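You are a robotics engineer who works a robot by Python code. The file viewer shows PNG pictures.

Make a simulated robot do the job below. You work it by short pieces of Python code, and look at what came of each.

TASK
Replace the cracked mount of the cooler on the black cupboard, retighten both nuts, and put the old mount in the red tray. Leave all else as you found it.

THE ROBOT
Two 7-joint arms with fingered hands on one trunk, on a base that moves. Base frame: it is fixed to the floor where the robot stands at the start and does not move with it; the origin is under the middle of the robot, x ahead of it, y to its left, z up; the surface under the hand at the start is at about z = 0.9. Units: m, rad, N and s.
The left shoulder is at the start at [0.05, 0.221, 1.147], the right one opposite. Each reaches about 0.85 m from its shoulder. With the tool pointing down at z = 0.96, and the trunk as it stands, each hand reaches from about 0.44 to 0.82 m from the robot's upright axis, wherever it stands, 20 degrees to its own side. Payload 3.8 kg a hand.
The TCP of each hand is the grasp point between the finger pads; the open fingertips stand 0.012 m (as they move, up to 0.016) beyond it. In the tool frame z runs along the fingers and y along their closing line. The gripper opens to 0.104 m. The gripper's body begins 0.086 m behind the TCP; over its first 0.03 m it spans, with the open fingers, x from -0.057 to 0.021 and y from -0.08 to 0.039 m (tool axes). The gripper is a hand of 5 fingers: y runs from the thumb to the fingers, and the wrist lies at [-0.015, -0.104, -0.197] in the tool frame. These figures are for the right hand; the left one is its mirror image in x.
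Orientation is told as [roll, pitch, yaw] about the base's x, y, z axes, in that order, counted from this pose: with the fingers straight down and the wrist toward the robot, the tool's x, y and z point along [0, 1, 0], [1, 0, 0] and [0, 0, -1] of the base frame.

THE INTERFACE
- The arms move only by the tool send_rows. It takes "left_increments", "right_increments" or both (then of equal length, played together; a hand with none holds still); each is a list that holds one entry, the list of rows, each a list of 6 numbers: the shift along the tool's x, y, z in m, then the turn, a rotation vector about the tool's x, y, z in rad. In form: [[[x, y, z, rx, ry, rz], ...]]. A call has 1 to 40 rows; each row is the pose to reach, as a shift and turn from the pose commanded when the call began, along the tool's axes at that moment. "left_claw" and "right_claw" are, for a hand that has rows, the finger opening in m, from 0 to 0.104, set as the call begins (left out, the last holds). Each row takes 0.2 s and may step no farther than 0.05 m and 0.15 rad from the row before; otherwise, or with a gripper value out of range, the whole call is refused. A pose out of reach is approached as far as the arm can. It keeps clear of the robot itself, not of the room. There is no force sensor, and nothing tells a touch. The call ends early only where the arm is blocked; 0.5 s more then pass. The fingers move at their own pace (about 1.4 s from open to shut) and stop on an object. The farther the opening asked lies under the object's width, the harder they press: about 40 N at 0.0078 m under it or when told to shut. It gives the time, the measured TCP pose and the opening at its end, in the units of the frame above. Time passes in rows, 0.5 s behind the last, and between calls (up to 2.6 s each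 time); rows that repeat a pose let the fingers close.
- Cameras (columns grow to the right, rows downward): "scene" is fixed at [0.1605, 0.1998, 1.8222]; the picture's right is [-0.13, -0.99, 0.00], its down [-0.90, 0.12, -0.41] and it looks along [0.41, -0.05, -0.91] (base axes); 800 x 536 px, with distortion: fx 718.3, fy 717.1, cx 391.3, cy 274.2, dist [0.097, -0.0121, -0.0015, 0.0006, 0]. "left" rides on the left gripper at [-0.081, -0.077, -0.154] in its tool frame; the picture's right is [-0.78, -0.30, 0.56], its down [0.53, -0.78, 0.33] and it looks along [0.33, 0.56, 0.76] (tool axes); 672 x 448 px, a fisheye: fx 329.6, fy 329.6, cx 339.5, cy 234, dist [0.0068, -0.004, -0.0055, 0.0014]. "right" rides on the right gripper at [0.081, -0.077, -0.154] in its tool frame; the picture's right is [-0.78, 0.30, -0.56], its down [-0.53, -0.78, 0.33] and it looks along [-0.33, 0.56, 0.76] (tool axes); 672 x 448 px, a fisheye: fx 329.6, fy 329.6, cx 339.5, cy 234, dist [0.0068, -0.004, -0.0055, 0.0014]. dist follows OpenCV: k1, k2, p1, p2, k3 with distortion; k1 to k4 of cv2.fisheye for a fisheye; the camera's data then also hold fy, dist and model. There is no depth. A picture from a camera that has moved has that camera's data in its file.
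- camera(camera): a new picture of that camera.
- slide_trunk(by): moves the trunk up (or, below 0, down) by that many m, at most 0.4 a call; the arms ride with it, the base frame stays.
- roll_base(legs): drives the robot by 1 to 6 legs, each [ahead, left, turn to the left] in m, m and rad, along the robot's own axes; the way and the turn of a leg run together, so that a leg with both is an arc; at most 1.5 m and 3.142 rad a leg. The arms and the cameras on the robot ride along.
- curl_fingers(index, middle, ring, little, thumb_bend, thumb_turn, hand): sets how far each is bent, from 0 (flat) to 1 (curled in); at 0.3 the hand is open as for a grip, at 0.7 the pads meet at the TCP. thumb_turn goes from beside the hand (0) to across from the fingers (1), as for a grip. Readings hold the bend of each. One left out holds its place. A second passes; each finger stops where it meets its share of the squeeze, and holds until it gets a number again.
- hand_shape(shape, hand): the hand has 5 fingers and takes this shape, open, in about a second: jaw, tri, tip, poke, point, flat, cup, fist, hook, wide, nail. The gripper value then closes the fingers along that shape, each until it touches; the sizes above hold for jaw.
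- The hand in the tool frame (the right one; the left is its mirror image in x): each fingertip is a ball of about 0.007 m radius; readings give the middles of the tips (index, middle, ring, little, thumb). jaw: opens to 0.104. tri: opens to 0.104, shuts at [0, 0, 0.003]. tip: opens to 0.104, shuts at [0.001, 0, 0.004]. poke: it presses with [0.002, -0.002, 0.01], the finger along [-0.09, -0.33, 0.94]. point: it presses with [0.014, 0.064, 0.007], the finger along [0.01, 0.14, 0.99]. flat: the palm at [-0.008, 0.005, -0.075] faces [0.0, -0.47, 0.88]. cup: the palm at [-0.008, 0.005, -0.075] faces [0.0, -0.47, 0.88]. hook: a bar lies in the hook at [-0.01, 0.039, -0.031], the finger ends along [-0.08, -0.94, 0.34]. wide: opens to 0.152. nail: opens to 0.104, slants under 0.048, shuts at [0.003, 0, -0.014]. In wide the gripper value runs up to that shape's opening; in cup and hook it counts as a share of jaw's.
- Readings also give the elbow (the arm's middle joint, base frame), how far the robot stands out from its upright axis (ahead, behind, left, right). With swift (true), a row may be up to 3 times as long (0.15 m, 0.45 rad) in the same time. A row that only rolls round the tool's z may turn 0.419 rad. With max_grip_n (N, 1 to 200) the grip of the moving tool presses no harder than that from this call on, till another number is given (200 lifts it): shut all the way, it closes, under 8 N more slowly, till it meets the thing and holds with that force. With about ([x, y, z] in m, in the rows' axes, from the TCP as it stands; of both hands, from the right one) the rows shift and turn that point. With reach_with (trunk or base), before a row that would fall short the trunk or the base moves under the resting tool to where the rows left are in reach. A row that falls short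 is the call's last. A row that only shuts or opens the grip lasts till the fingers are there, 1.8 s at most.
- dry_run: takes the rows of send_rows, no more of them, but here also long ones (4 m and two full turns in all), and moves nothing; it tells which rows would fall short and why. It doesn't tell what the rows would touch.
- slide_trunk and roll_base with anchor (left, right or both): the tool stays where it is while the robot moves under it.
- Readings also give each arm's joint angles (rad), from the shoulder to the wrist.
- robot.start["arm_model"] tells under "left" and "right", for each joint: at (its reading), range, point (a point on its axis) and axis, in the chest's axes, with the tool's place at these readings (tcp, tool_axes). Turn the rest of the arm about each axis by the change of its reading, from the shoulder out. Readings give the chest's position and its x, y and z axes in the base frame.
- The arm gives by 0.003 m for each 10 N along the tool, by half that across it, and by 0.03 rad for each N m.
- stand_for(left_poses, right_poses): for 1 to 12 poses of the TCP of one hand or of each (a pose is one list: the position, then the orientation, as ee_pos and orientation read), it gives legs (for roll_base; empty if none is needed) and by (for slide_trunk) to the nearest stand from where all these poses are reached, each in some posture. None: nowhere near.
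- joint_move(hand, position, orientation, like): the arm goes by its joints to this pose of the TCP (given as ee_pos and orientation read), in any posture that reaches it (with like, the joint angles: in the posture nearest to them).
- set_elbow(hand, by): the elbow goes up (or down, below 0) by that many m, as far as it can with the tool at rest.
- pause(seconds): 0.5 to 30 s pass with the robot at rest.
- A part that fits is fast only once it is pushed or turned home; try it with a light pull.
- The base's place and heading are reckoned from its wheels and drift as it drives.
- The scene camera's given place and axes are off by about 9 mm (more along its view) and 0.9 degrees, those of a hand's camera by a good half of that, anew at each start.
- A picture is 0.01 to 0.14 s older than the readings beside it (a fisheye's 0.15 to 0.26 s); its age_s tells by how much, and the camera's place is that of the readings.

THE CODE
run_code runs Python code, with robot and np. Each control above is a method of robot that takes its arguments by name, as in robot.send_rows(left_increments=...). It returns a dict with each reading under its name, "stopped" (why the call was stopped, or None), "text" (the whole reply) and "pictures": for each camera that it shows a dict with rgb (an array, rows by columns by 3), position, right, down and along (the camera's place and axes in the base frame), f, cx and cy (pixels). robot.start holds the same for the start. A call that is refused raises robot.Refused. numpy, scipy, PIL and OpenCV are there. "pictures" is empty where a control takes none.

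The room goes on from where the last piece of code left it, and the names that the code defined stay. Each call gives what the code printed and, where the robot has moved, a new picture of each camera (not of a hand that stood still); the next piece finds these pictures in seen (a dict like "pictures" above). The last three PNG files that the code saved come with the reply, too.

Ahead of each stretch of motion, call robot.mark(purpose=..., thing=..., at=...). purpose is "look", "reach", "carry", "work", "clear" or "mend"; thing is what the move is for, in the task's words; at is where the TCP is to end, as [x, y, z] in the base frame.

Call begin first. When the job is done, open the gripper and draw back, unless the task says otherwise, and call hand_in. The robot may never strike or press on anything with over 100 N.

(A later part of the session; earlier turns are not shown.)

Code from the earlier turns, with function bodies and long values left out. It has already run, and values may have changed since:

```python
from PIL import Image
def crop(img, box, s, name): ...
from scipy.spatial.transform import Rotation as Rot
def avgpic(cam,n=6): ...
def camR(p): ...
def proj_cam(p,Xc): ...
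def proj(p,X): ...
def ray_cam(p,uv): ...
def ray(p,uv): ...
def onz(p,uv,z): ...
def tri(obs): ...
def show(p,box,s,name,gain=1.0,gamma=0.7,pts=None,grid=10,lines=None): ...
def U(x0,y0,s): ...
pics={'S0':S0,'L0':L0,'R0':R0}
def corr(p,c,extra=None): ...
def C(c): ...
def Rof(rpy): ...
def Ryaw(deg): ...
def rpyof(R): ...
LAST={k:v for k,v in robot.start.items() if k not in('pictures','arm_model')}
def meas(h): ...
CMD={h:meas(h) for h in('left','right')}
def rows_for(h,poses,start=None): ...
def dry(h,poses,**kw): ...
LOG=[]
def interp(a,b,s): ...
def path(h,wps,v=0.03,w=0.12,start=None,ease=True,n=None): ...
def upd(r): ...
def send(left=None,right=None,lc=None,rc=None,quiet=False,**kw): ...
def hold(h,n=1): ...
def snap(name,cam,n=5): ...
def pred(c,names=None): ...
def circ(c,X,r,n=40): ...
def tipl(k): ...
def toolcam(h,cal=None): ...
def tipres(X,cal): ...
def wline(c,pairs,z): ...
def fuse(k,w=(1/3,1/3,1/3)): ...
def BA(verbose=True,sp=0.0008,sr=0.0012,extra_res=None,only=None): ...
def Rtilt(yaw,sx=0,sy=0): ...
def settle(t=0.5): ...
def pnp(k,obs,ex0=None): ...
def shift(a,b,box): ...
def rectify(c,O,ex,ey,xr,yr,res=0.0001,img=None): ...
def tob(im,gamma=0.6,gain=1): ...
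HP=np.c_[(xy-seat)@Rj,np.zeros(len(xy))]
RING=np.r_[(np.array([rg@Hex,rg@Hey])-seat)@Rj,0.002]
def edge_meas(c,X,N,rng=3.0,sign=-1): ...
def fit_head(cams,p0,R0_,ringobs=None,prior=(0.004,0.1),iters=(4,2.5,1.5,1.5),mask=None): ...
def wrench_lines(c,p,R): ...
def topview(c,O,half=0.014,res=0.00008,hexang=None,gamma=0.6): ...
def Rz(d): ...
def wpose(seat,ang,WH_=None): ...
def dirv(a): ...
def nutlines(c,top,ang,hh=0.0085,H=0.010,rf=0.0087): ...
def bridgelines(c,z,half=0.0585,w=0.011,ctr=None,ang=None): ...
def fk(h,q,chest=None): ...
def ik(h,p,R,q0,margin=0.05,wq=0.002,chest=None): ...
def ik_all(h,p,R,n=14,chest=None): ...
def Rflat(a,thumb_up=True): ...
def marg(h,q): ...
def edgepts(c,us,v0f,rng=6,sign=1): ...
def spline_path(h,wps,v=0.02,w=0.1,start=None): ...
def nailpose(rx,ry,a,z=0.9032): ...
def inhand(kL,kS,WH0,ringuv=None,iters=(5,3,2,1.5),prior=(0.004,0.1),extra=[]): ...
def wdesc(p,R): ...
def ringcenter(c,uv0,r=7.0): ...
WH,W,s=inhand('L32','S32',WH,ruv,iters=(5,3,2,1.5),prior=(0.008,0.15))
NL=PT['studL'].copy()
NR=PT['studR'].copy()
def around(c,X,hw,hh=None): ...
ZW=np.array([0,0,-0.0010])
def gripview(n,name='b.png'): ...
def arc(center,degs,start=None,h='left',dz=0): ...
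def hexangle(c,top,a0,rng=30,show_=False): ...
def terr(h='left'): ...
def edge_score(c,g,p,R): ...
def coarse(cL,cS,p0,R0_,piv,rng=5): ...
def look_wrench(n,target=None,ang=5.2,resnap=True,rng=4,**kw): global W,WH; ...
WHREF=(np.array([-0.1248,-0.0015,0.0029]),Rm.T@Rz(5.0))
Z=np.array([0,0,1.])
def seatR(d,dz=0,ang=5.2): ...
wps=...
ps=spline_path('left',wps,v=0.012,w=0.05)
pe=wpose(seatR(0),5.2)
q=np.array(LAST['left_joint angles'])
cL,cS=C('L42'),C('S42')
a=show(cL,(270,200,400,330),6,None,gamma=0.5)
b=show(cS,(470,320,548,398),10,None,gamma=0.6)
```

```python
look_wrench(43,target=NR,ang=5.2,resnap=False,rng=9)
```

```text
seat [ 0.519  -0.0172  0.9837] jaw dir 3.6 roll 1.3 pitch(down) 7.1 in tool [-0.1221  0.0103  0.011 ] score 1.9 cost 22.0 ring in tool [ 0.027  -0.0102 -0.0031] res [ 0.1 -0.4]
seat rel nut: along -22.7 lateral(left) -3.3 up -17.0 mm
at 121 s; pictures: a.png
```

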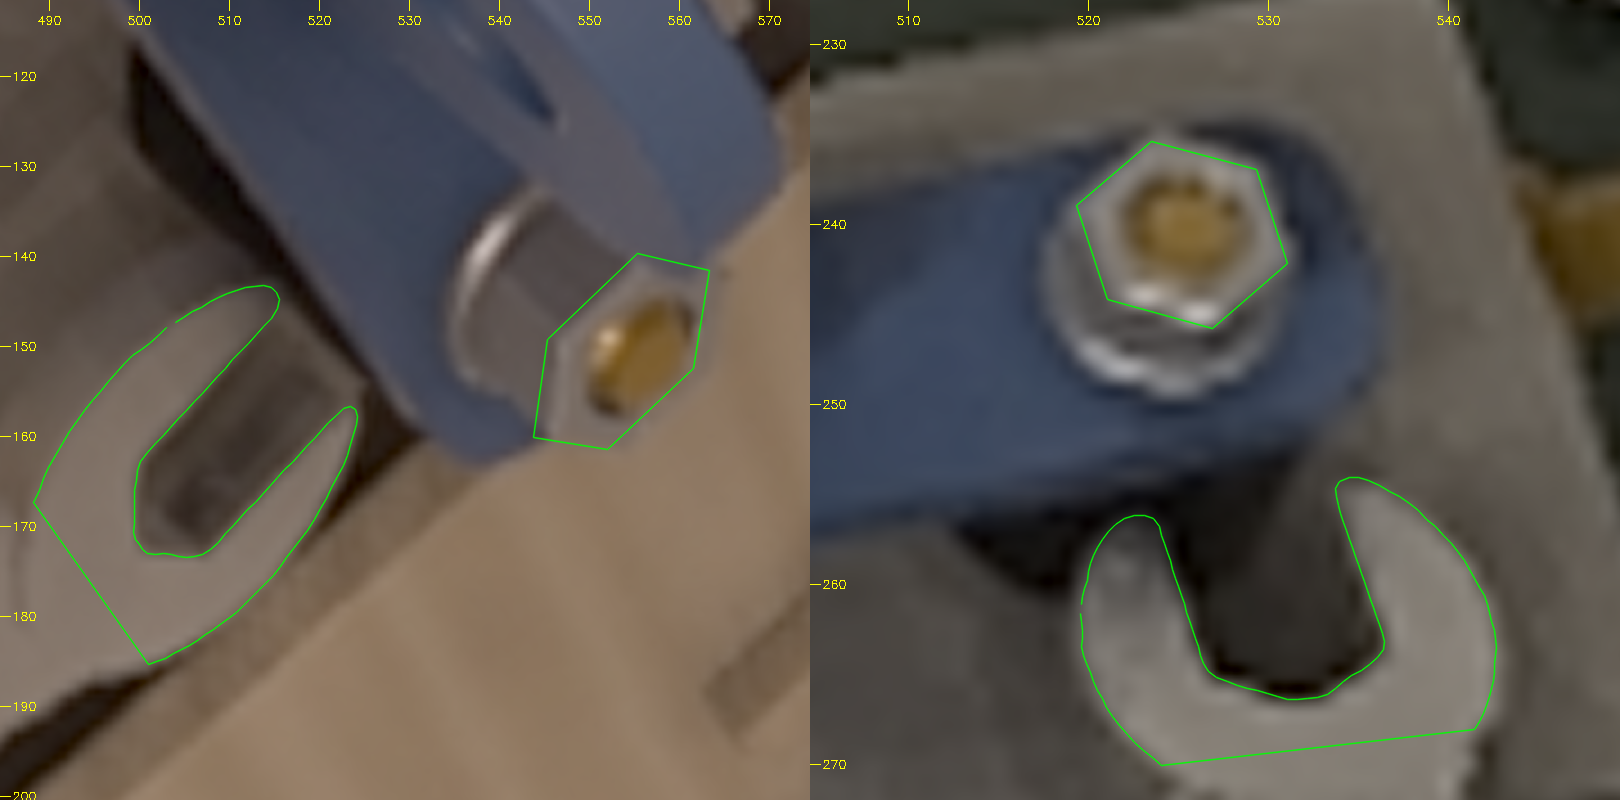

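```python
for k,p in pics.items():
    if k.startswith('L') and 'tips' in p:
        t=p['tips'];print(k,np.round(p['cmd'][0],3),np.round(t[[0,1,4]]*1000,1).tolist(),'gap',round(((t[0,1]+t[1,1])/2-t[4,1])*1000,1))
print([(l[0],l[5]) for l in LOG[-40:]])
print(RING)
```

```text
L0 [0.478 0.259 1.165] [[-6.0, 58.6, 2.7], [11.1, 58.6, 3.8], [-0.2, -59.2, 1.0]] gap 117.8
L1 [0.441 0.288 1.02 ] [[-5.9, 29.0, 4.1], [10.6, 30.3, 2.7], [0.6, -30.9, 2.8]] gap 60.6
L2 [0.442 0.294 0.945] [[-5.3, 25.5, 3.8], [11.2, 24.3, 3.1], [-0.4, -26.6, 2.7]] gap 51.5
L3 [0.442 0.293 0.916] [[-6.1, 11.0, 3.5], [11.8, 10.0, 4.1], [-0.3, -18.5, 3.2]] gap 29.0
L4 [0.442 0.293 0.96 ] [[-5.4, -0.3, 3.2], [11.2, -0.9, 2.5], [0.2, 1.4, -1.6]] gap -2.0
L5 [0.446 0.3   0.922] [[-7.0, -1.1, 2.9], [10.5, -1.6, 3.1], [0.9, 6.6, -2.4]] gap -8.0
L6 [0.446 0.299 0.918] [[-6.2, 23.4, 3.2], [11.2, 23.6, 4.7], [0.3, -31.6, 3.5]] gap 55.1
L7 [0.446 0.297 0.92 ] [[-7.3, 20.3, 3.3], [8.9, 22.8, 4.2], [0.0, -22.4, 2.6]] gap 44.0
L8 [0.446 0.297 0.92 ] [[-9.9, 8.7, 4.3], [12.6, 9.8, 2.7], [0.4, -12.7, 1.9]] gap 21.9
L9 [0.446 0.297 0.925] [[-8.7, -4.5, -0.6], [8.4, 4.8, 2.6], [-0.1, 1.1, -1.9]] gap -1.0
L10 [0.446 0.297 0.925] [[-8.7, -4.5, -0.6], [8.4, 4.8, 2.6], [-0.1, 1.1, -1.9]] gap -1.0
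L11 [0.446 0.297 0.925] [[-7.8, 20.4, 4.4], [8.4, 20.6, 4.6], [0.2, -21.0, 2.8]] gap 41.5
L12 [0.42 0.29 0.95] [[-7.8, 20.4, 4.4], [8.4, 20.6, 4.6], [0.2, -21.0, 2.8]] gap 41.5
L13 [0.414 0.291 0.918] [[-7.8, 20.4, 4.4], [8.4, 20.6, 4.6], [0.2, -21.0, 2.8]] gap 41.5
L14 [0.414 0.291 0.914] [[-7.8, 20.4, 4.4], [9.0, 19.0, 2.7], [0.2, -21.0, 2.8]] gap 40.7
L15 [0.414 0.29  0.916] [[-9.2, 11.1, 4.0], [8.8, 12.0, 3.9], [-0.4, -13.9, 3.1]] gap 25.4
L16 [0.414 0.29  0.921] [[-9.2, 11.1, 4.0], [7.5, 11.0, 3.3], [0.0, -13.0, 2.9]] gap 24.0
L17 [0.455 0.28  0.945] [[-9.2, 11.1, 4.0], [7.5, 11.0, 3.3], [0.0, -13.0, 2.9]] gap 24.0
L18 [0.587 0.155 1.001] [[-8.8, 3.3, 4.2], [7.9, 3.4, 4.1], [-0.5, -5.0, 2.8]] gap 8.4
L19 [0.587 0.155 1.001] [[-8.8, 3.3, 4.2], [7.9, 3.4, 4.1], [-0.5, -5.0, 2.8]] gap 8.4
L20 [0.601 0.188 0.94 ] [[-2.7, 17.9, -13.2], [8.4, -3.9, -47.1], [-2.5, -18.9, -14.9]] gap 25.9
L21 [0.6   0.193 0.894] [[-4.1, 9.5, -13.6], [8.9, -2.8, -57.9], [-2.3, -13.7, -15.1]] gap 17.0
L22 [0.6   0.193 0.891] [[-3.7, 11.9, -14.0], [8.9, -3.5, -55.7], [-2.8, -13.4, -15.9]] gap 17.6
L23 [0.6   0.193 0.903] [[-3.7, 11.0, -14.1], [9.2, -3.7, -57.3], [-2.7, -13.4, -14.6]] gap 17.0
L27 [0.342 0.225 0.935] [[-6.6, 55.2, 4.3], [9.1, 55.8, 4.4], [-0.6, -57.9, 1.6]] gap 113.4
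L28 [0.351 0.177 0.902] [[-9.3, 20.2, 4.1], [9.2, 20.6, 4.4], [0.1, -20.7, 3.3]] gap 41.1
L29 [0.351 0.175 0.901] [[-8.8, 4.7, 4.9], [8.7, 5.6, 3.1], [0.5, -7.7, 2.5]] gap 12.8
L30 [0.351 0.175 0.909] [[-6.6, 6.7, 4.8], [6.5, 5.2, 3.4], [-0.9, -7.3, 2.8]] gap 13.3
L31 [0.351 0.175 0.919] [[-9.8, 5.4, 4.4], [8.8, 4.7, 3.2], [-0.8, -7.5, 1.8]] gap 12.6
L32 [0.351 0.175 0.919] [[-9.8, 5.4, 4.4], [8.3, 4.8, 4.0], [-0.8, -7.5, 1.8]] gap 12.6
L33 [0.382 0.097 0.999] [[-8.7, 4.5, 5.2], [8.3, 4.8, 4.0], [-0.8, -7.5, 1.8]] gap 12.1
L34 [0.393 0.097 0.994] [[-8.7, 4.5, 5.2], [8.3, 4.8, 4.0], [-0.8, -7.5, 1.8]] gap 12.1
L35 [0.41  0.098 0.994] [[-8.8, 1.8, 3.3], [9.3, 3.0, 3.0], [-1.0, -3.9, 1.6]] gap 6.3
L36 [0.41  0.098 0.994] [[-8.2, 2.4, 4.4], [10.6, 2.6, 3.0], [0.4, -5.7, 3.3]] gap 8.2
L37 [0.408 0.087 0.994] [[-9.2, 1.2, 4.0], [6.9, 3.0, 3.1], [-0.1, -5.1, 2.0]] gap 7.2
L38 [0.408 0.074 0.994] [[-7.6, 1.9, 3.7], [7.8, 2.5, 3.2], [-0.1, -5.1, 2.0]] gap 7.3
L39 [0.414 0.04  0.994] [[-8.4, 2.5, 4.3], [8.8, 2.7, 2.7], [0.2, -5.6, 3.1]] gap 8.2
L40 [0.396 0.033 0.994] [[-5.7, 1.5, 4.1], [10.0, 1.2, 3.1], [1.0, -6.6, 3.5]] gap 8.0
L41 [0.396 0.033 0.994] [[-5.7, 1.5, 4.1], [10.0, 1.2, 3.1], [1.0, -6.6, 3.5]] gap 8.0
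L42 [0.396 0.033 0.994] [[-5.7, 1.5, 4.1], [10.0, 1.2, 3.1], [1.0, -6.6, 3.5]] gap 8.0
L43 [0.399 0.007 0.994] [[-10.0, 2.0, 4.3], [8.0, 1.1, 3.2], [-0.7, -7.0, 3.2]] gap 8.6
[(16.7, 0.0341), (19.3, 0.0297), (20.8, 0.0073), (21.9, 0.0016), (23.5, 0.0248), (25.4, 0.0248), (27.3, 0.0248), (28.3, 0.0257), (29.1, 0.0246), (30.6, 0.0106), (32.1, 0.0104), (34.6, 0.0104), (38.1, 0.005), (56.8, 0.023), (59.2, 0.023), (61.1, 0.0073), (63.1, 0.0203), (63.7, 0.0203), (65.0, 0.0106), (66.3, 0.0085), (73.2, 0.0079), (75.5, 0.0085), (77.2, 0.023), (78.5, 0.023), (84.1, 0.023), (87.3, 0.029), (88.2, 0.0285), (90.3, 0.0), (91.8, 0.0), (93.9, 0.0), (101.8, 0.0), (103.6, 0.0), (106.2, 0.0), (107.7, 0.0), (109.6, 0.0), (111.5, 0.0), (114.0, 0.0), (115.1, 0.0), (117.1, 0.0), (120.5, 0.0)]
[-0.14627227  0.03812459  0.002     ]
at 121 s; pictures: none, as the robot has not moved
```

```python
P=W[0]+HP@W[1].T
d=P-NR
al=d@dirv(5.2);la=d@dirv(95.2)
rr=np.hypot(al,la);i=np.argmin(rr)
print('closest',np.round([al[i],la[i],P[i,2]-1,rr[i]],4),'max along',al.max())
print(HP[:,0].max(),HP[:,1].min(),HP[:,1].max())
snap('R43','right',5);fuse('R43');c=C('R43')
a=show(c,around(c,NR-0.015*dirv(5.2),30,30),13,None,gamma=0.6)
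c=C('L43');b=show(c,(470,90,580,200),7,None,gamma=0.45)
Image.fromarray(np.hstack([a[:770],b[:770]])).save('a.png')
```

```text
closest [-0.0131  0.0037 -0.017   0.0137] max along -0.013033142201792424
0.010020279563416805 -0.014472859952084166 0.014658343985374018
at 121 s; pictures: a.png
```

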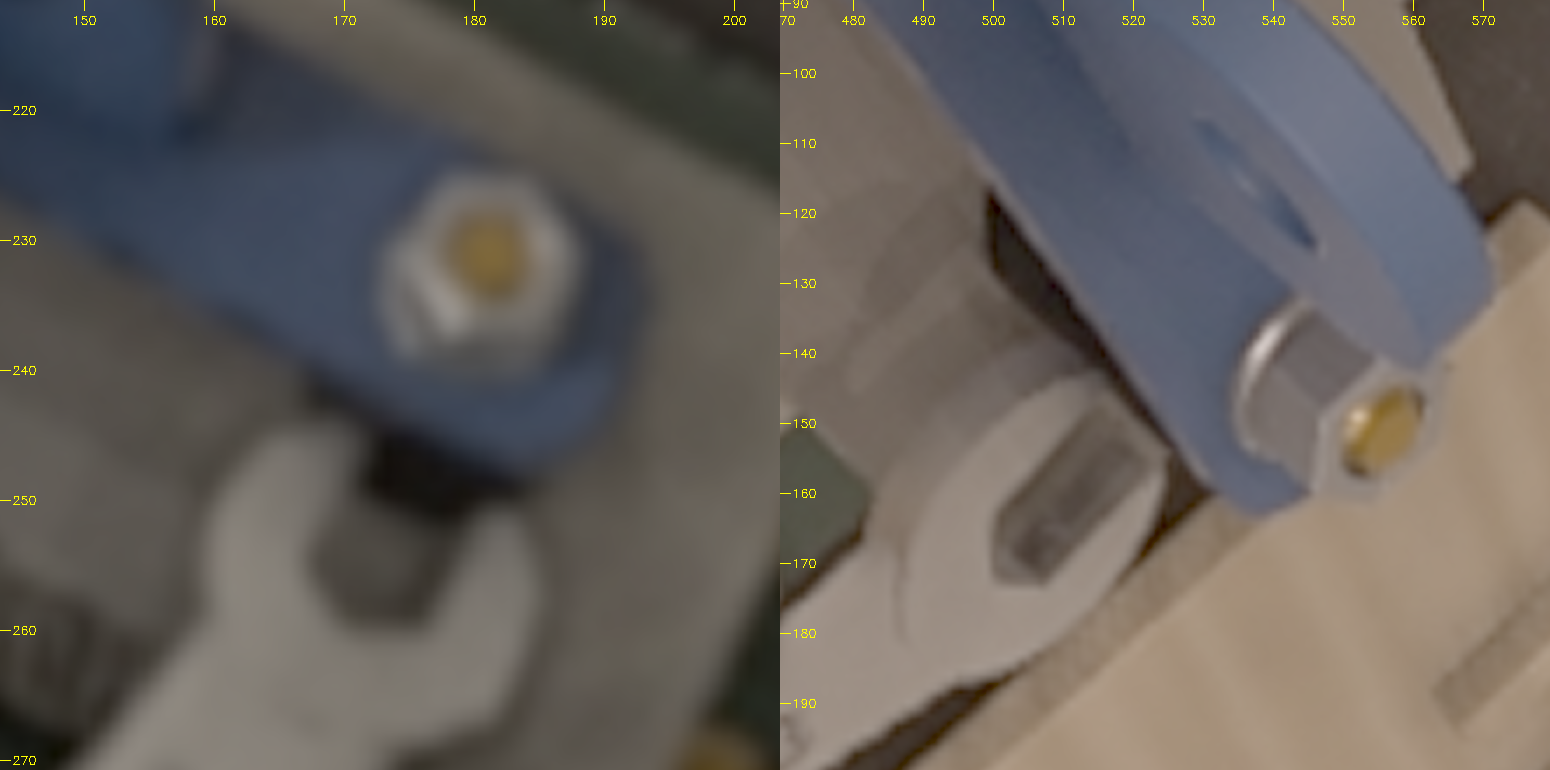

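```python
p0,R0_=CMD['left']
tg=wpose(seatR(0.027,0.001),5.2)
ps=spline_path('left',[(p0-0.006*dirv(5.2),R0_),tg],v=0.006,w=0.04)
print(len(ps),dry('left',ps)['text'])
robot.mark(purpose='mend',thing='spanner: level its sagged head before the right nut',at=[float(x) for x in tg[0]])
r=send(left=ps);settle(0.6)
WHREF0=WHREF;WHREF=WH
look_wrench(44,target=NR,ang=5.2,rng=8)
print(LAST['left_fingertips'],LAST['left_joint angles'])
```

```text
7 every row is in reach
left fingertips at the last pose, as now bent (base frame): [[0.403, 0.002, 0.996], [0.385, 0.004, 0.995], [0.373, 0.074, 1.004], [0.362, 0.08, 1.004], [0.393, 0.003, 1.003]]
t=123.0 left cmd [0.3932 0.0058 0.9959] [-55.6  80.9  29.9] err mm [-0.9  2.1  0.5] deg [ 0.16 -0.19 -0.27] grip 0.0
seat [ 0.5134 -0.02    0.9846] jaw dir 2.5 roll -4.7 pitch(down) 6.3 in tool [-0.1194  0.0256  0.0181] score 1.08 cost 52.3 ring in tool [ 0.0257 -0.0103 -0.0047] res [ 0.1 -2.9]
seat rel nut: along -28.6 lateral(left) -5.5 up -16.1 mm
[[-0.0042, 0.0048, 0.0048], [0.01, 0.0008, 0.003], [0.0258, -0.0037, -0.0656], [0.0367, -0.0049, -0.0714], [-0.0013, -0.0047, 0.0026]] [0.913, 0.983, -0.805, 2.218, 1.686, -1.122, 2.414]
at 124 s; pictures: scene, left, a.png
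```

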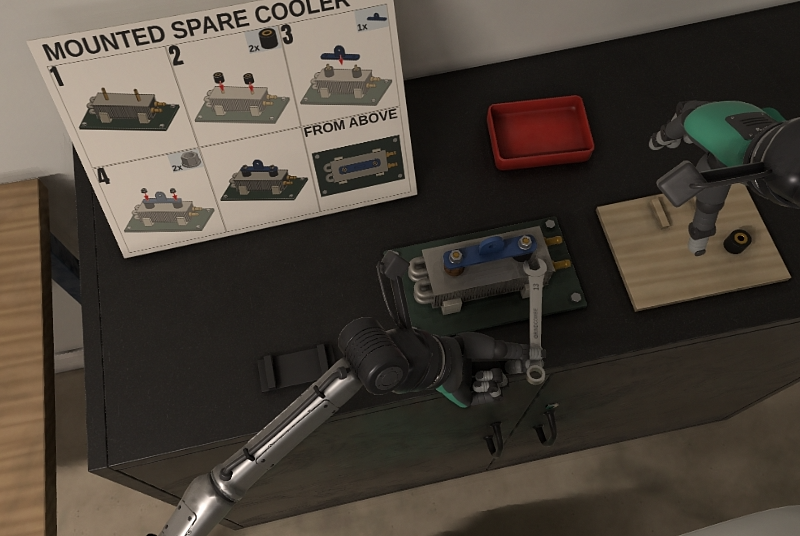

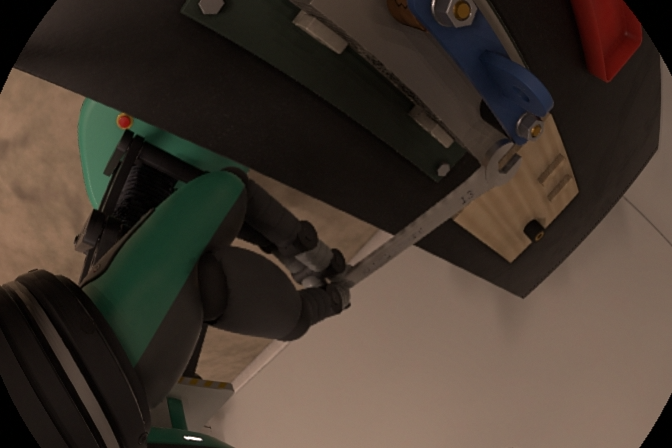

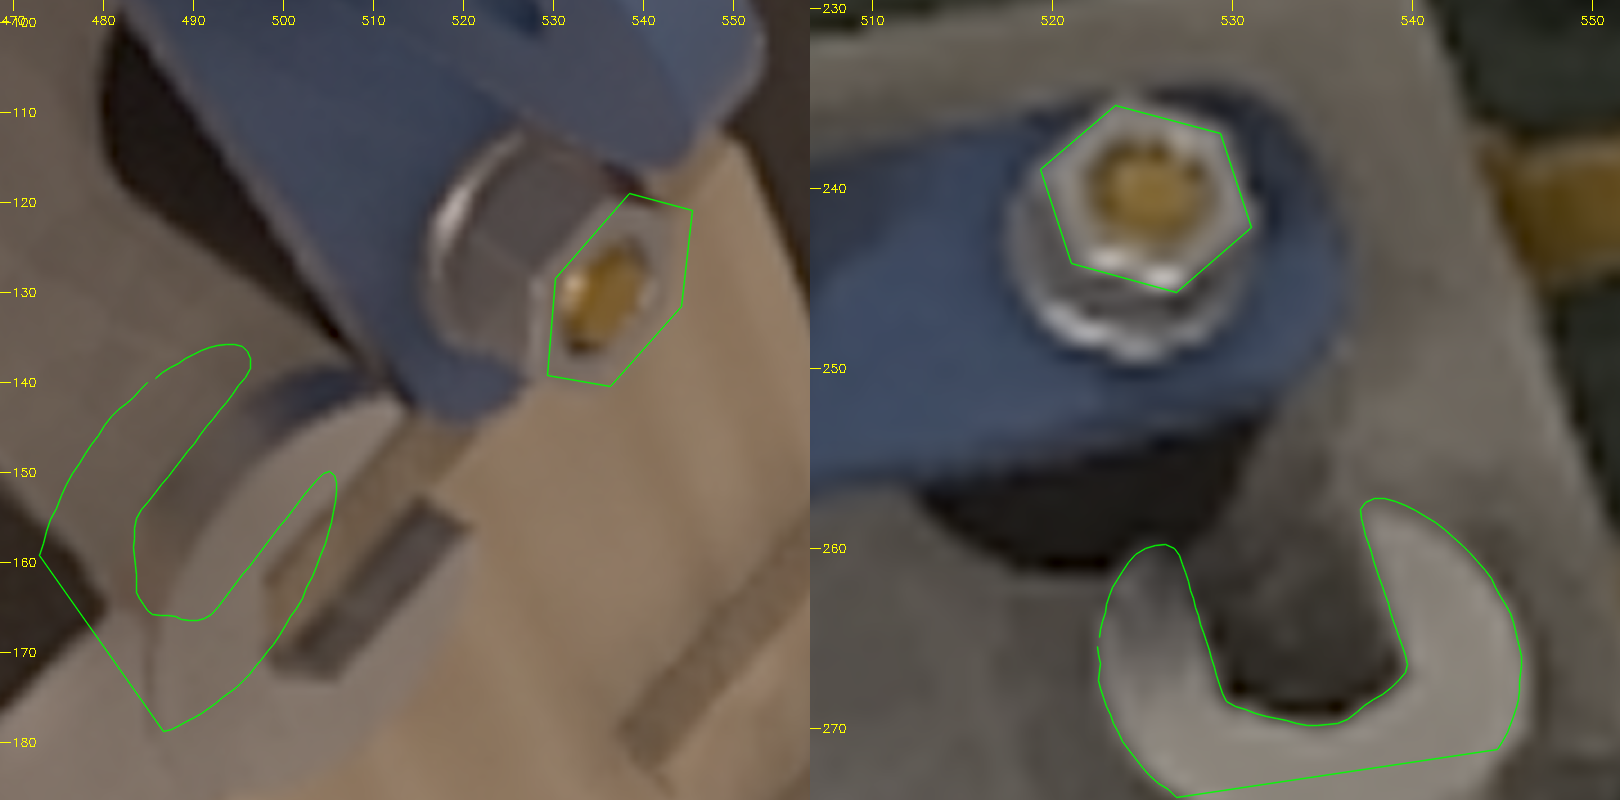

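```python
look_wrench(44,target=NR,ang=5.2,rng=2.5,resnap=False)
```

```text
seat [ 0.5151 -0.0151  0.9988] jaw dir 4.2 roll -3.4 pitch(down) 1.9 in tool [-0.1225  0.0122  0.0118] score 0.9 cost 41.6 ring in tool [ 0.0256 -0.013  -0.0053] res [-0.  -2.4]
seat rel nut: along -26.5 lateral(left) -0.7 up -1.9 mm
at 124 s; pictures: a.png
```

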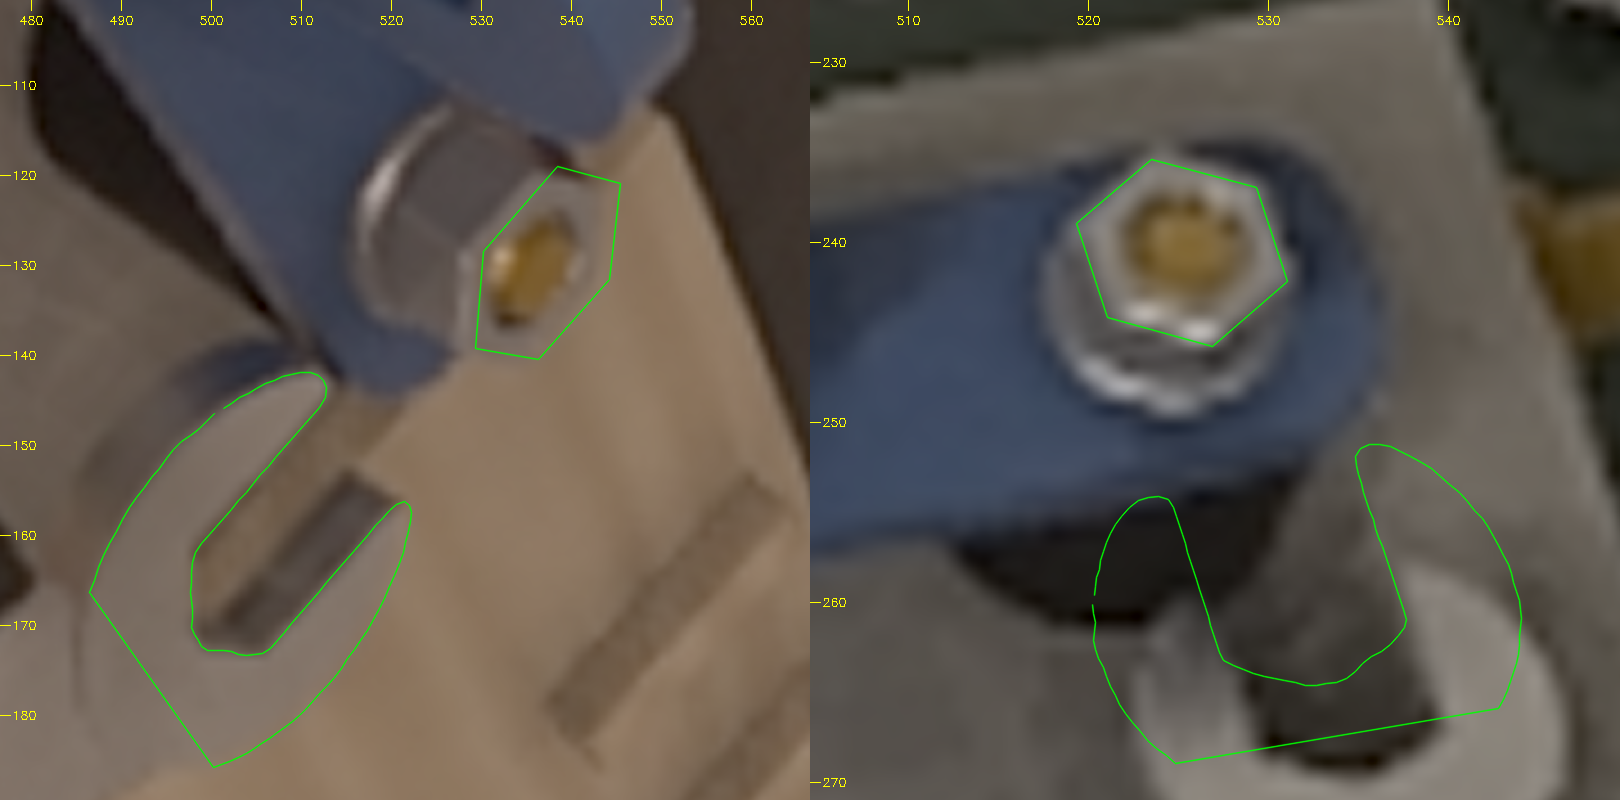

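```python
cL,cS=C('L44'),C('S44')
uL=proj(cL,W[0])[0];uS=proj(cS,np.array([0.5134,-0.02,0.9846]))[0]
X,res=tri([(cL,uL),(cS,uS)]);print(X,res)
pm,Rm=CMD['left']
ruv=np.array(ringcenter(cS,proj(cS,W[0]+W[1]@RING)[0]+[0,0],r=7.6))-[0,1.0];print(ruv)
p,R,s=fit_head([cL,cS],X,W[1],ringobs=[(cS,ruv)],iters=(2,1.5,1.5),prior=(0.003,0.06));print(wdesc(p,R),s.cost,Rm.T@(p-pm),Rm.T@(p+R@RING-pm),ruv-proj(cS,p+R@RING)[0])
W=(p,R)
c=cL;a=show(c,around(c,p,45,45),9,None,lines=wrench_lines(c,*W),gamma=0.6)
c=cS;b=show(c,around(c,p,22.5,22.5),18,None,lines=wrench_lines(c,*W))
Image.fromarray(np.hstack([a[:800],b[:800]])).save('a.png')
gripview(44)
```

```text
[ 0.51248647 -0.01761014  0.99564173] [array([-5.5,  2.2]), array([-0.2, -2.8])]
[535.23046169 371.97880289]
seat [ 0.5089 -0.017   0.996 ] jaw dir 2.7 roll 3.0 pitch(down) 3.8 56.55296758563015 [-0.1161237   0.01400505  0.01437401] [ 0.03057205 -0.01572601 -0.00682705] [-0.02091312 -7.19769244]
at 124 s; pictures: a.png, b.png
```

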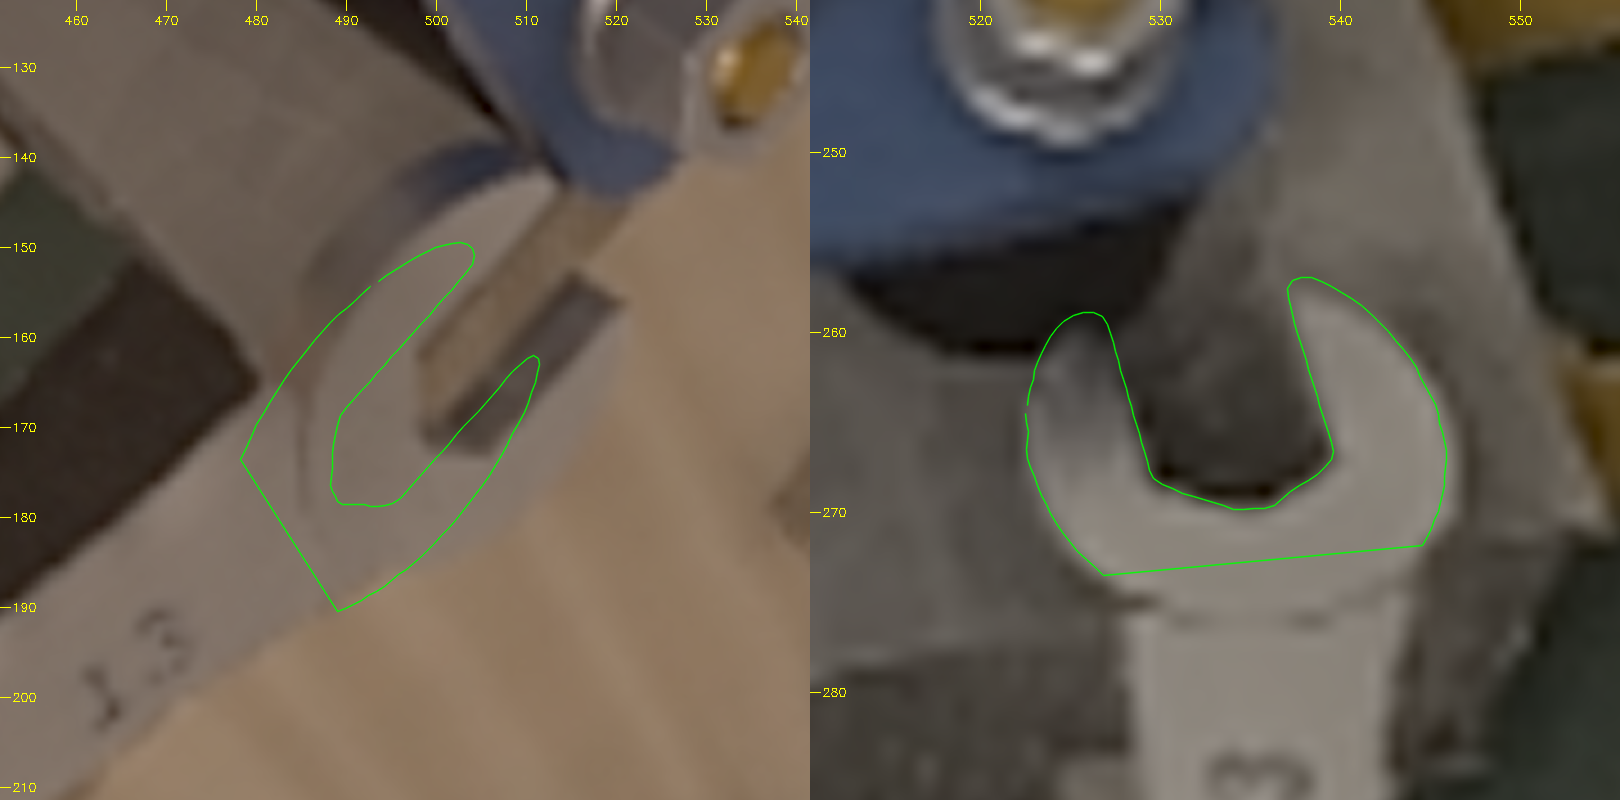

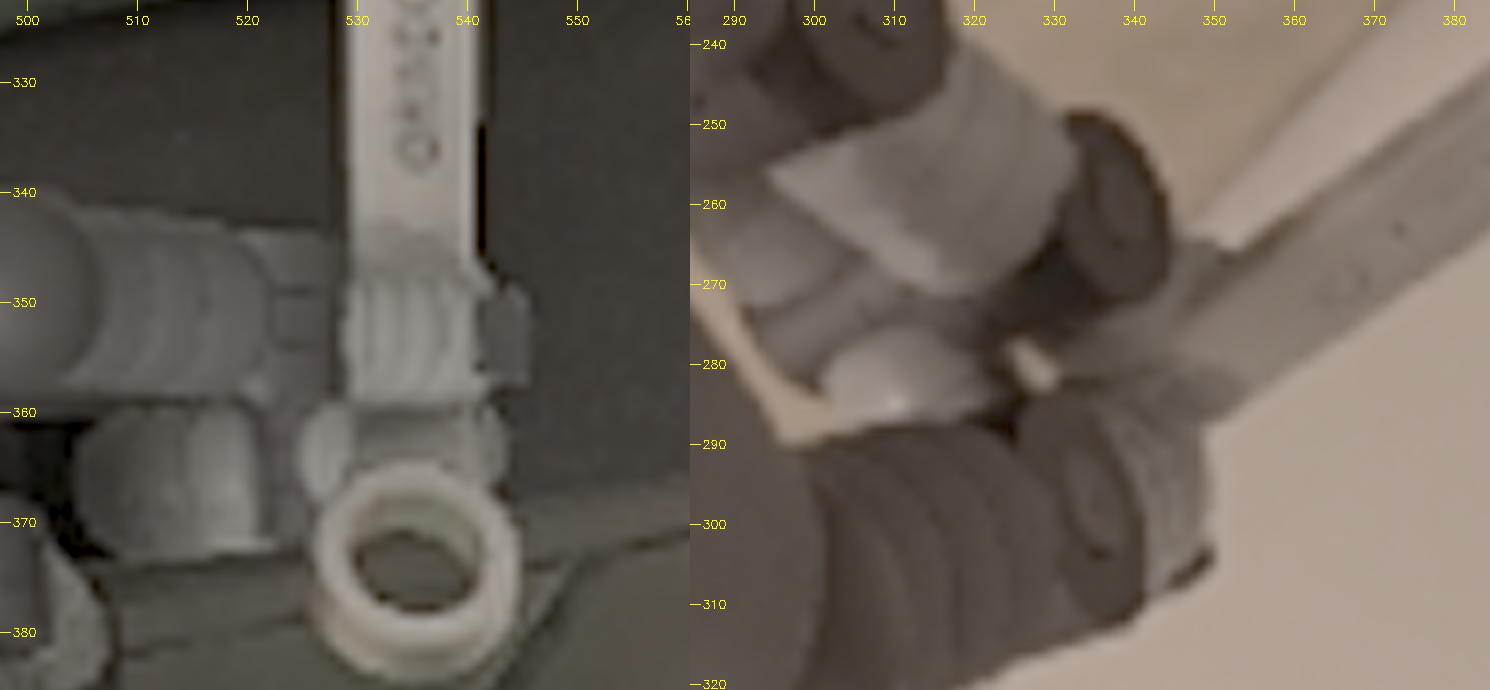

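```python
r=robot.camera(camera='left');print(r.get('t'),r['pictures']['left'].get('age_s'));upd(r) if 'left_ee_pos' in r else None
snap('L45','left',5);fuse('L45');snap('S45','scene',5);snap('R45','right',5);fuse('R45')
print(LAST['t'],LAST['left_fingertips'],LAST['left_bend'])
a=show(C('L45'),(300,110,560,330),3.6,None,gamma=0.55);b=show(C('S45'),(490,230,590,395),4.8,None,gamma=0.6)
c=show(C('R45'),(60,210,220,390),4.4,None,gamma=0.6)
Image.fromarray(np.hstack([a[:790],b[:790],c[:790]])).save('a.png')
for k in('L44','S44','L45','S45'): print(k,pics[k].get('age_s'))
print(np.abs(pics['L45']['f32']-pics['L44']['f32'])[140:190,480:530].mean(),np.abs(pics['S45']['f32']-pics['S44']['f32'])[250:280,515:550].mean())
```

```text
None 0.222
123.6 [[-0.0042, 0.0048, 0.0048], [0.01, 0.0008, 0.003], [0.0258, -0.0037, -0.0656], [0.0367, -0.0049, -0.0714], [-0.0013, -0.0047, 0.0026]] [0.68, 0.72, 1.0, 1.0, 0.7, 1.0]
L44 0.222
S44 0.043
L45 0.222
S45 0.043
0.5350933333333334 0.4033015873015873
at 124 s; pictures: none, as the robot has not moved
```

```python
cL,cS,cR=C('L45'),C('S45'),C('R45');print(pics['R45']['age_s'])
pm,Rm=CMD['left']
Wl=(np.array([0.5151,-0.0151,0.9988]),pm*0)
Wprev=(pm+Rm@WHREF[0],Rm@WHREF[1])
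a=show(cS,(490,230,590,395),4.8,None,gamma=0.6,lines=wrench_lines(cS,*Wprev),pts=proj(cS,Wprev[0]+Wprev[1]@RING))
b=show(cR,(70,220,210,390),4.66,None,gamma=0.6,lines=wrench_lines(cR,*Wprev),pts=proj(cR,Wprev[0]+Wprev[1]@RING))
Image.fromarray(np.hstack([a[:790],b[:790]])).save('b.png')
W43=(pics['L43']['cmd'][0]+pics['L43']['cmd'][1]@WHREF[0],pics['L43']['cmd'][1]@WHREF[1]);cS,cR=C('S43'),C('R43')
a=show(cS,(490,230,590,395),4.8,None,gamma=0.6,lines=wrench_lines(cS,*W43),pts=proj(cS,W43[0]+W43[1]@RING))
b=show(cR,(70,220,210,390),4.66,None,gamma=0.6,lines=wrench_lines(cR,*W43),pts=proj(cR,W43[0]+W43[1]@RING))
Image.fromarray(np.hstack([a[:790],b[:790]])).save('c.png')
```

```text
0.175
at 124 s; pictures: b.png, c.png
```

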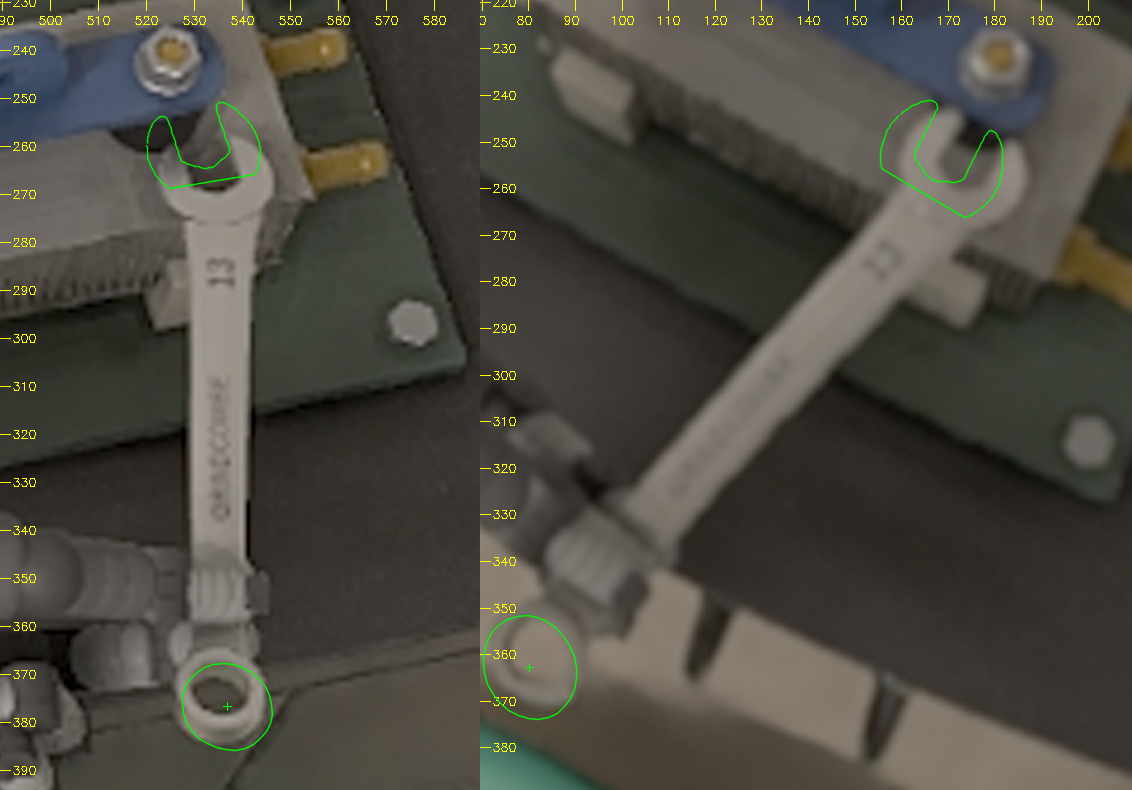

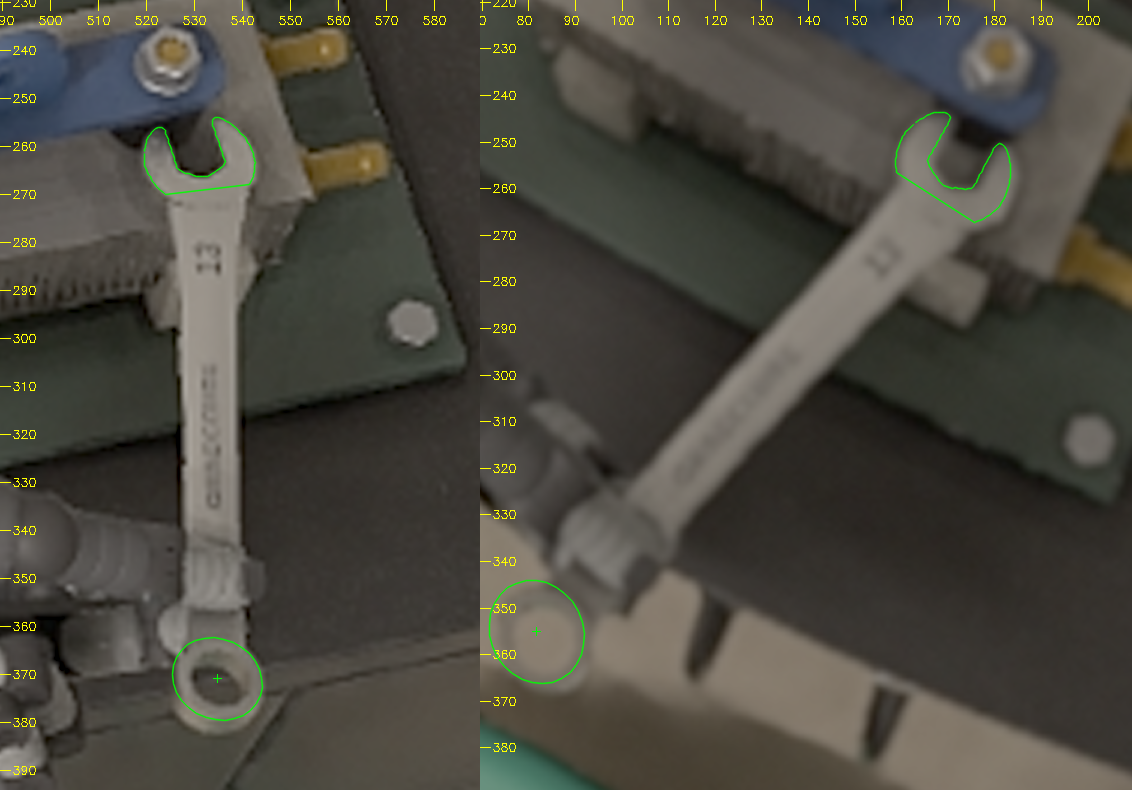

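```python
robot.mark(purpose='mend',thing='spanner: ease the over-deep grip',at=[float(x) for x in CMD['left'][0]])
r=send(left=hold('left',3),lc=0.0035,max_grip_n=14);print(r['left_fingertips'],r['left_bend'])
r=settle(0.5);print(r['left_fingertips'],r['left_bend'],r['left_grip_width'])
look_wrench(46,target=NR,ang=5.2,rng=6);gripview(46)
```

```text
t=125.1 left cmd [0.3932 0.0058 0.9959] [-55.6  80.9  29.9] err mm [-0.9  2.1  0.3] deg [ 0.13 -0.21 -0.22] grip 0.0033
[[-0.0035, 0.0097, 0.0047], [0.0104, 0.0068, 0.0029], [0.025, -0.0046, -0.0643], [0.0355, -0.0054, -0.0703], [-0.0013, -0.0092, 0.0019]] [0.65, 0.7, 1.0, 1.0, 0.68, 1.0]
[[-0.0035, 0.0097, 0.0047], [0.0103, 0.0057, 0.0021], [0.025, -0.0046, -0.0643], [0.0355, -0.0054, -0.0703], [-0.0013, -0.0092, 0.0019]] [0.66, 0.71, 1.0, 1.0, 0.68, 1.0] 0.0039
seat [ 0.5117 -0.0225  1.0028] jaw dir 0.1 roll -23.7 pitch(down) -0.9 in tool [-0.1203  0.0073  0.019 ] score 0.55 cost 74.3 ring in tool [ 0.0278 -0.0104 -0.0057] res [-0.  -4.7]
seat rel nut: along -30.5 lateral(left) -7.8 up 2.0 mm
at 126 s; pictures: scene, left, a.png, b.png
```

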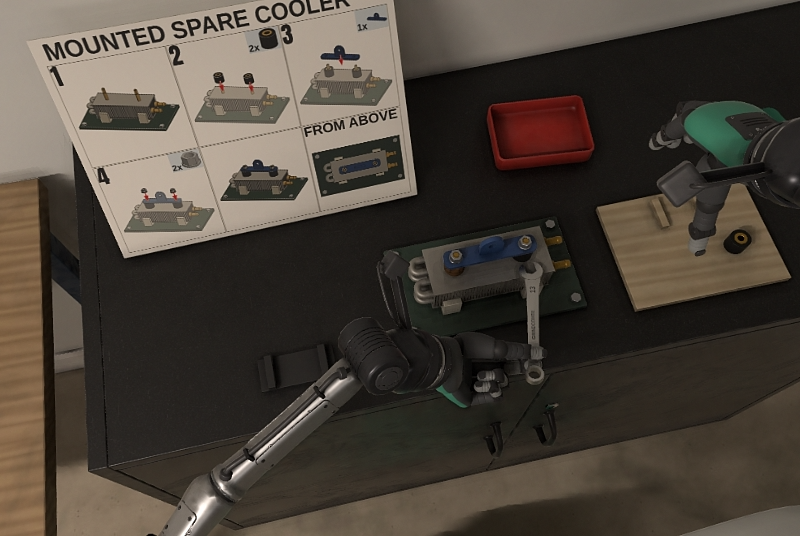

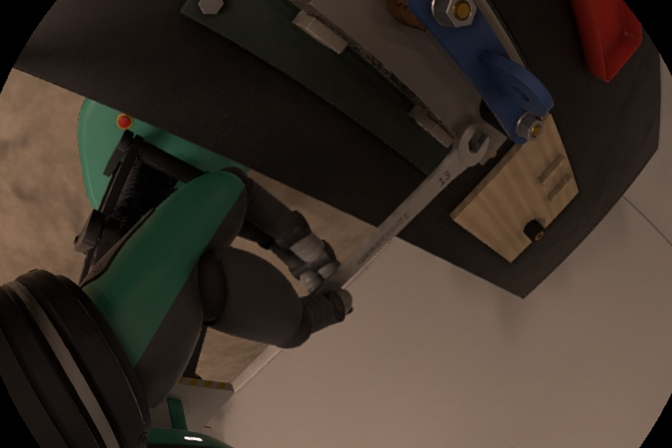

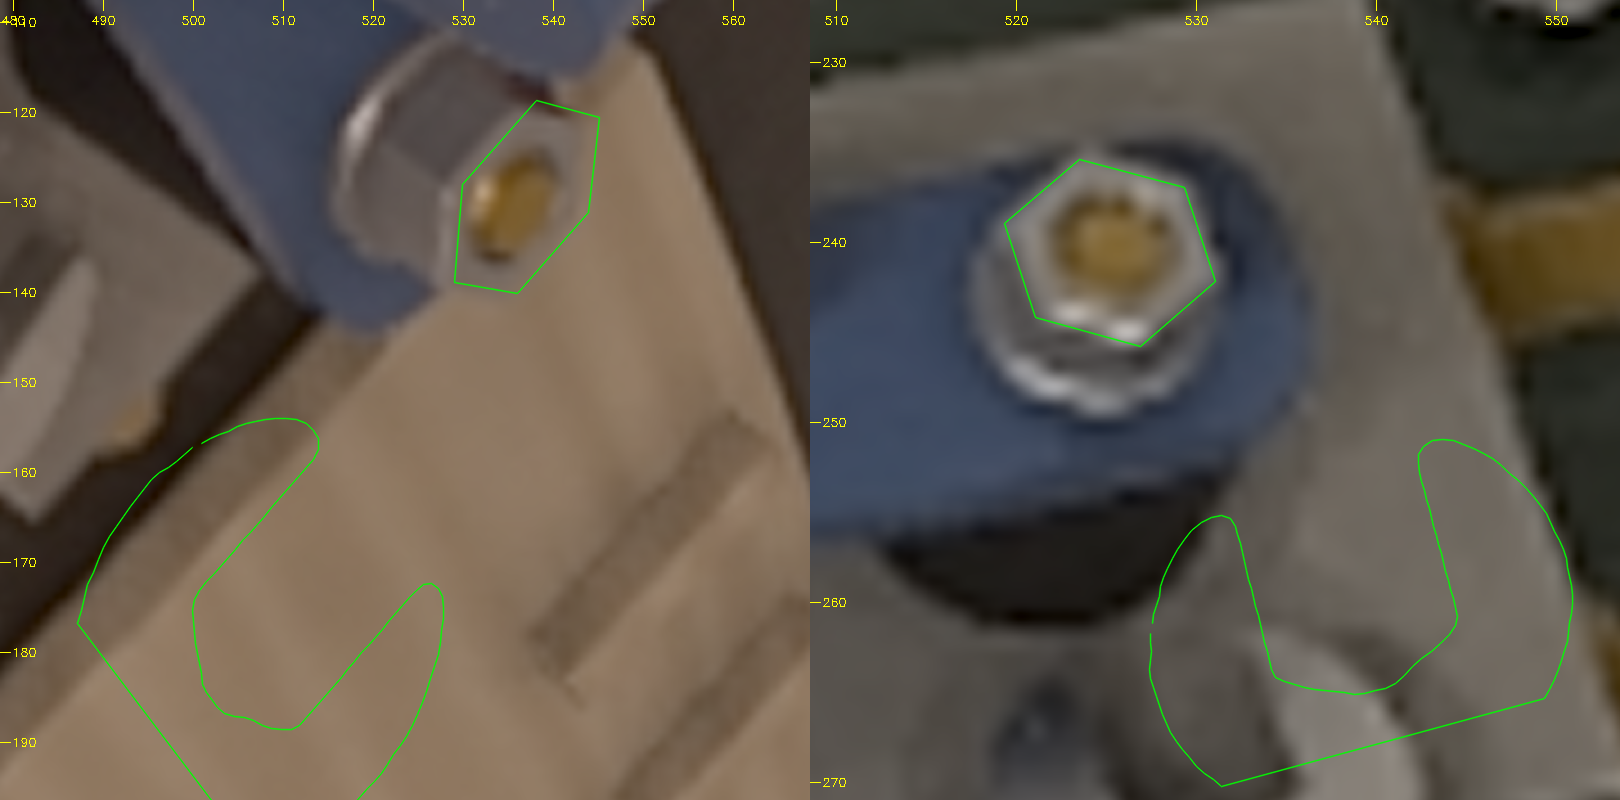

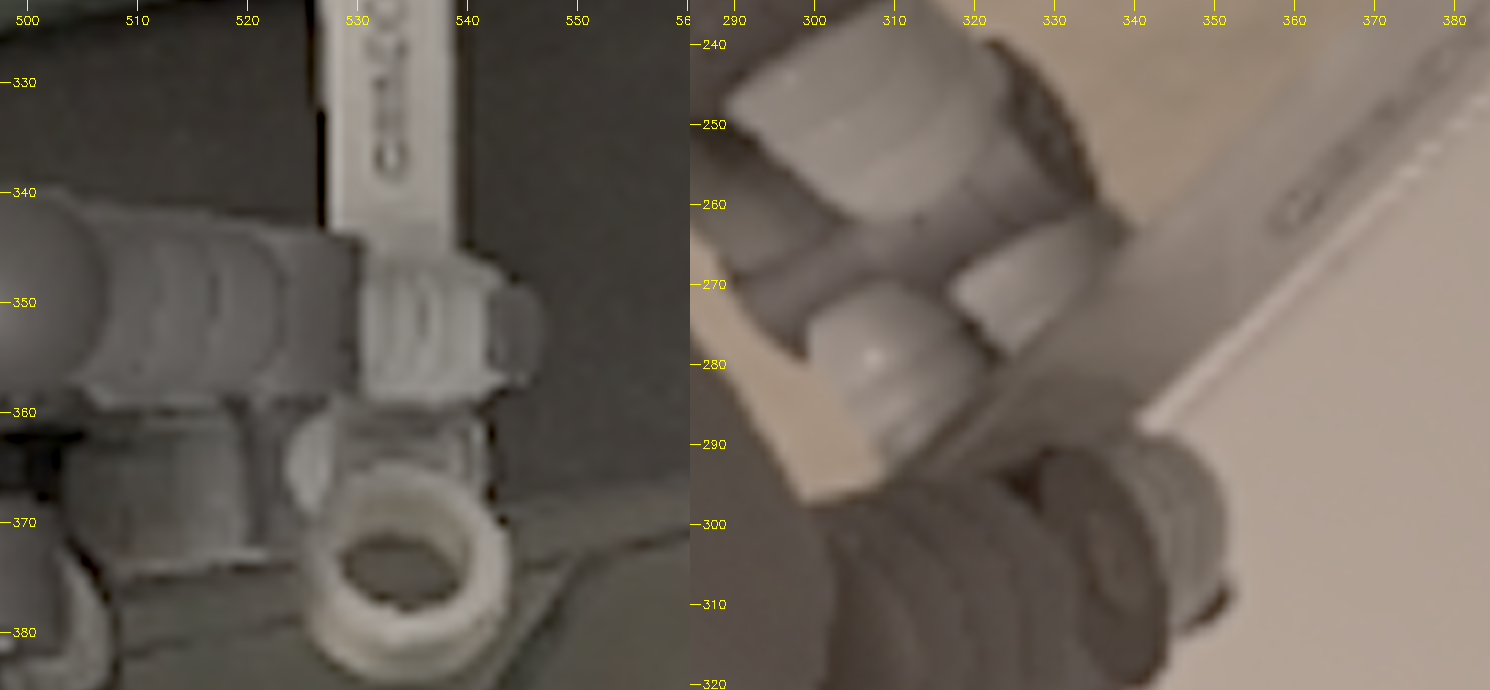

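```python
cL,cS=C('L46'),C('S46');pm,Rm=CMD['left']
X,res=tri([(cL,(478,141)),(cS,(529.5,270.5))]);print(X,res)
ruv=np.array(ringcenter(cS,np.array([534.5,373.5]),r=7.6))-[0,1.0];print(ruv)
ring=onz(cS,ruv,1.008);u=(X-ring)/np.linalg.norm(X-ring);print(np.linalg.norm(X-ring))
def frame_from(u,roll=0):
    n=np.cross(u,np.cross(Z,u));n/=np.linalg.norm(n);n=Rot.from_rotvec(u*np.radians(roll)).apply(n)
    Rs=np.array([u,np.cross(n,u),n]).T
    us=-RING/np.linalg.norm(RING);a=np.degrees(np.arctan2(us[1],us[0]))
    return Rs@Rz(-a)
best=None
for rl in(-20,-10,0,10,20):
    p,R,s=fit_head([cL,cS],X,frame_from(u,rl),ringobs=[(cS,ruv)],iters=(3,2,1.5,1.5),prior=(0.003,0.1));print(rl,wdesc(p,R),round(s.cost,1))
    if best is None or s.cost<best[2]: best=(p,R,s.cost)
W=best[:2];p,R=W
print('in tool',Rm.T@(p-pm),Rm.T@(p+R@RING-pm),Rm.T@R)
c=cL;a=show(c,around(c,p,45,45),9,None,lines=wrench_lines(c,*W),gamma=0.6)
c=cS;b=show(c,around(c,p,22.5,22.5),18,None,lines=wrench_lines(c,*W))
Image.fromarray(np.hstack([a[:800],b[:800]])).save('a.png')
```

```text
[ 0.51331679 -0.01674379  0.97147181] [array([-1.8,  0.7]), array([ 0., -1.])]
[534.5 372.1]
0.15117334434270557
-20 seat [ 0.5136 -0.0183  0.9701] jaw dir 2.9 roll -5.1 pitch(down) 13.0 39.0
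-10 seat [ 0.5136 -0.0183  0.9701] jaw dir 2.9 roll -5.1 pitch(down) 13.0 37.9
0 seat [ 0.5136 -0.0183  0.9701] jaw dir 2.9 roll -5.1 pitch(down) 13.0 37.5
10 seat [ 0.5136 -0.0183  0.9701] jaw dir 2.9 roll -5.1 pitch(down) 13.0 38.8
20 seat [ 0.5146 -0.0184  0.9726] jaw dir 2.1 roll 13.4 pitch(down) 11.8 53.3
in tool [-0.11747808  0.04013744  0.01763271] [ 0.02223142 -0.01254499 -0.0060079 ] [[-0.92262412  0.14350828 -0.35800854]
 [ 0.37330035  0.09877963 -0.92243668]
 [-0.09701335 -0.98470704 -0.14470816]]
at 126 s; pictures: a.png
```

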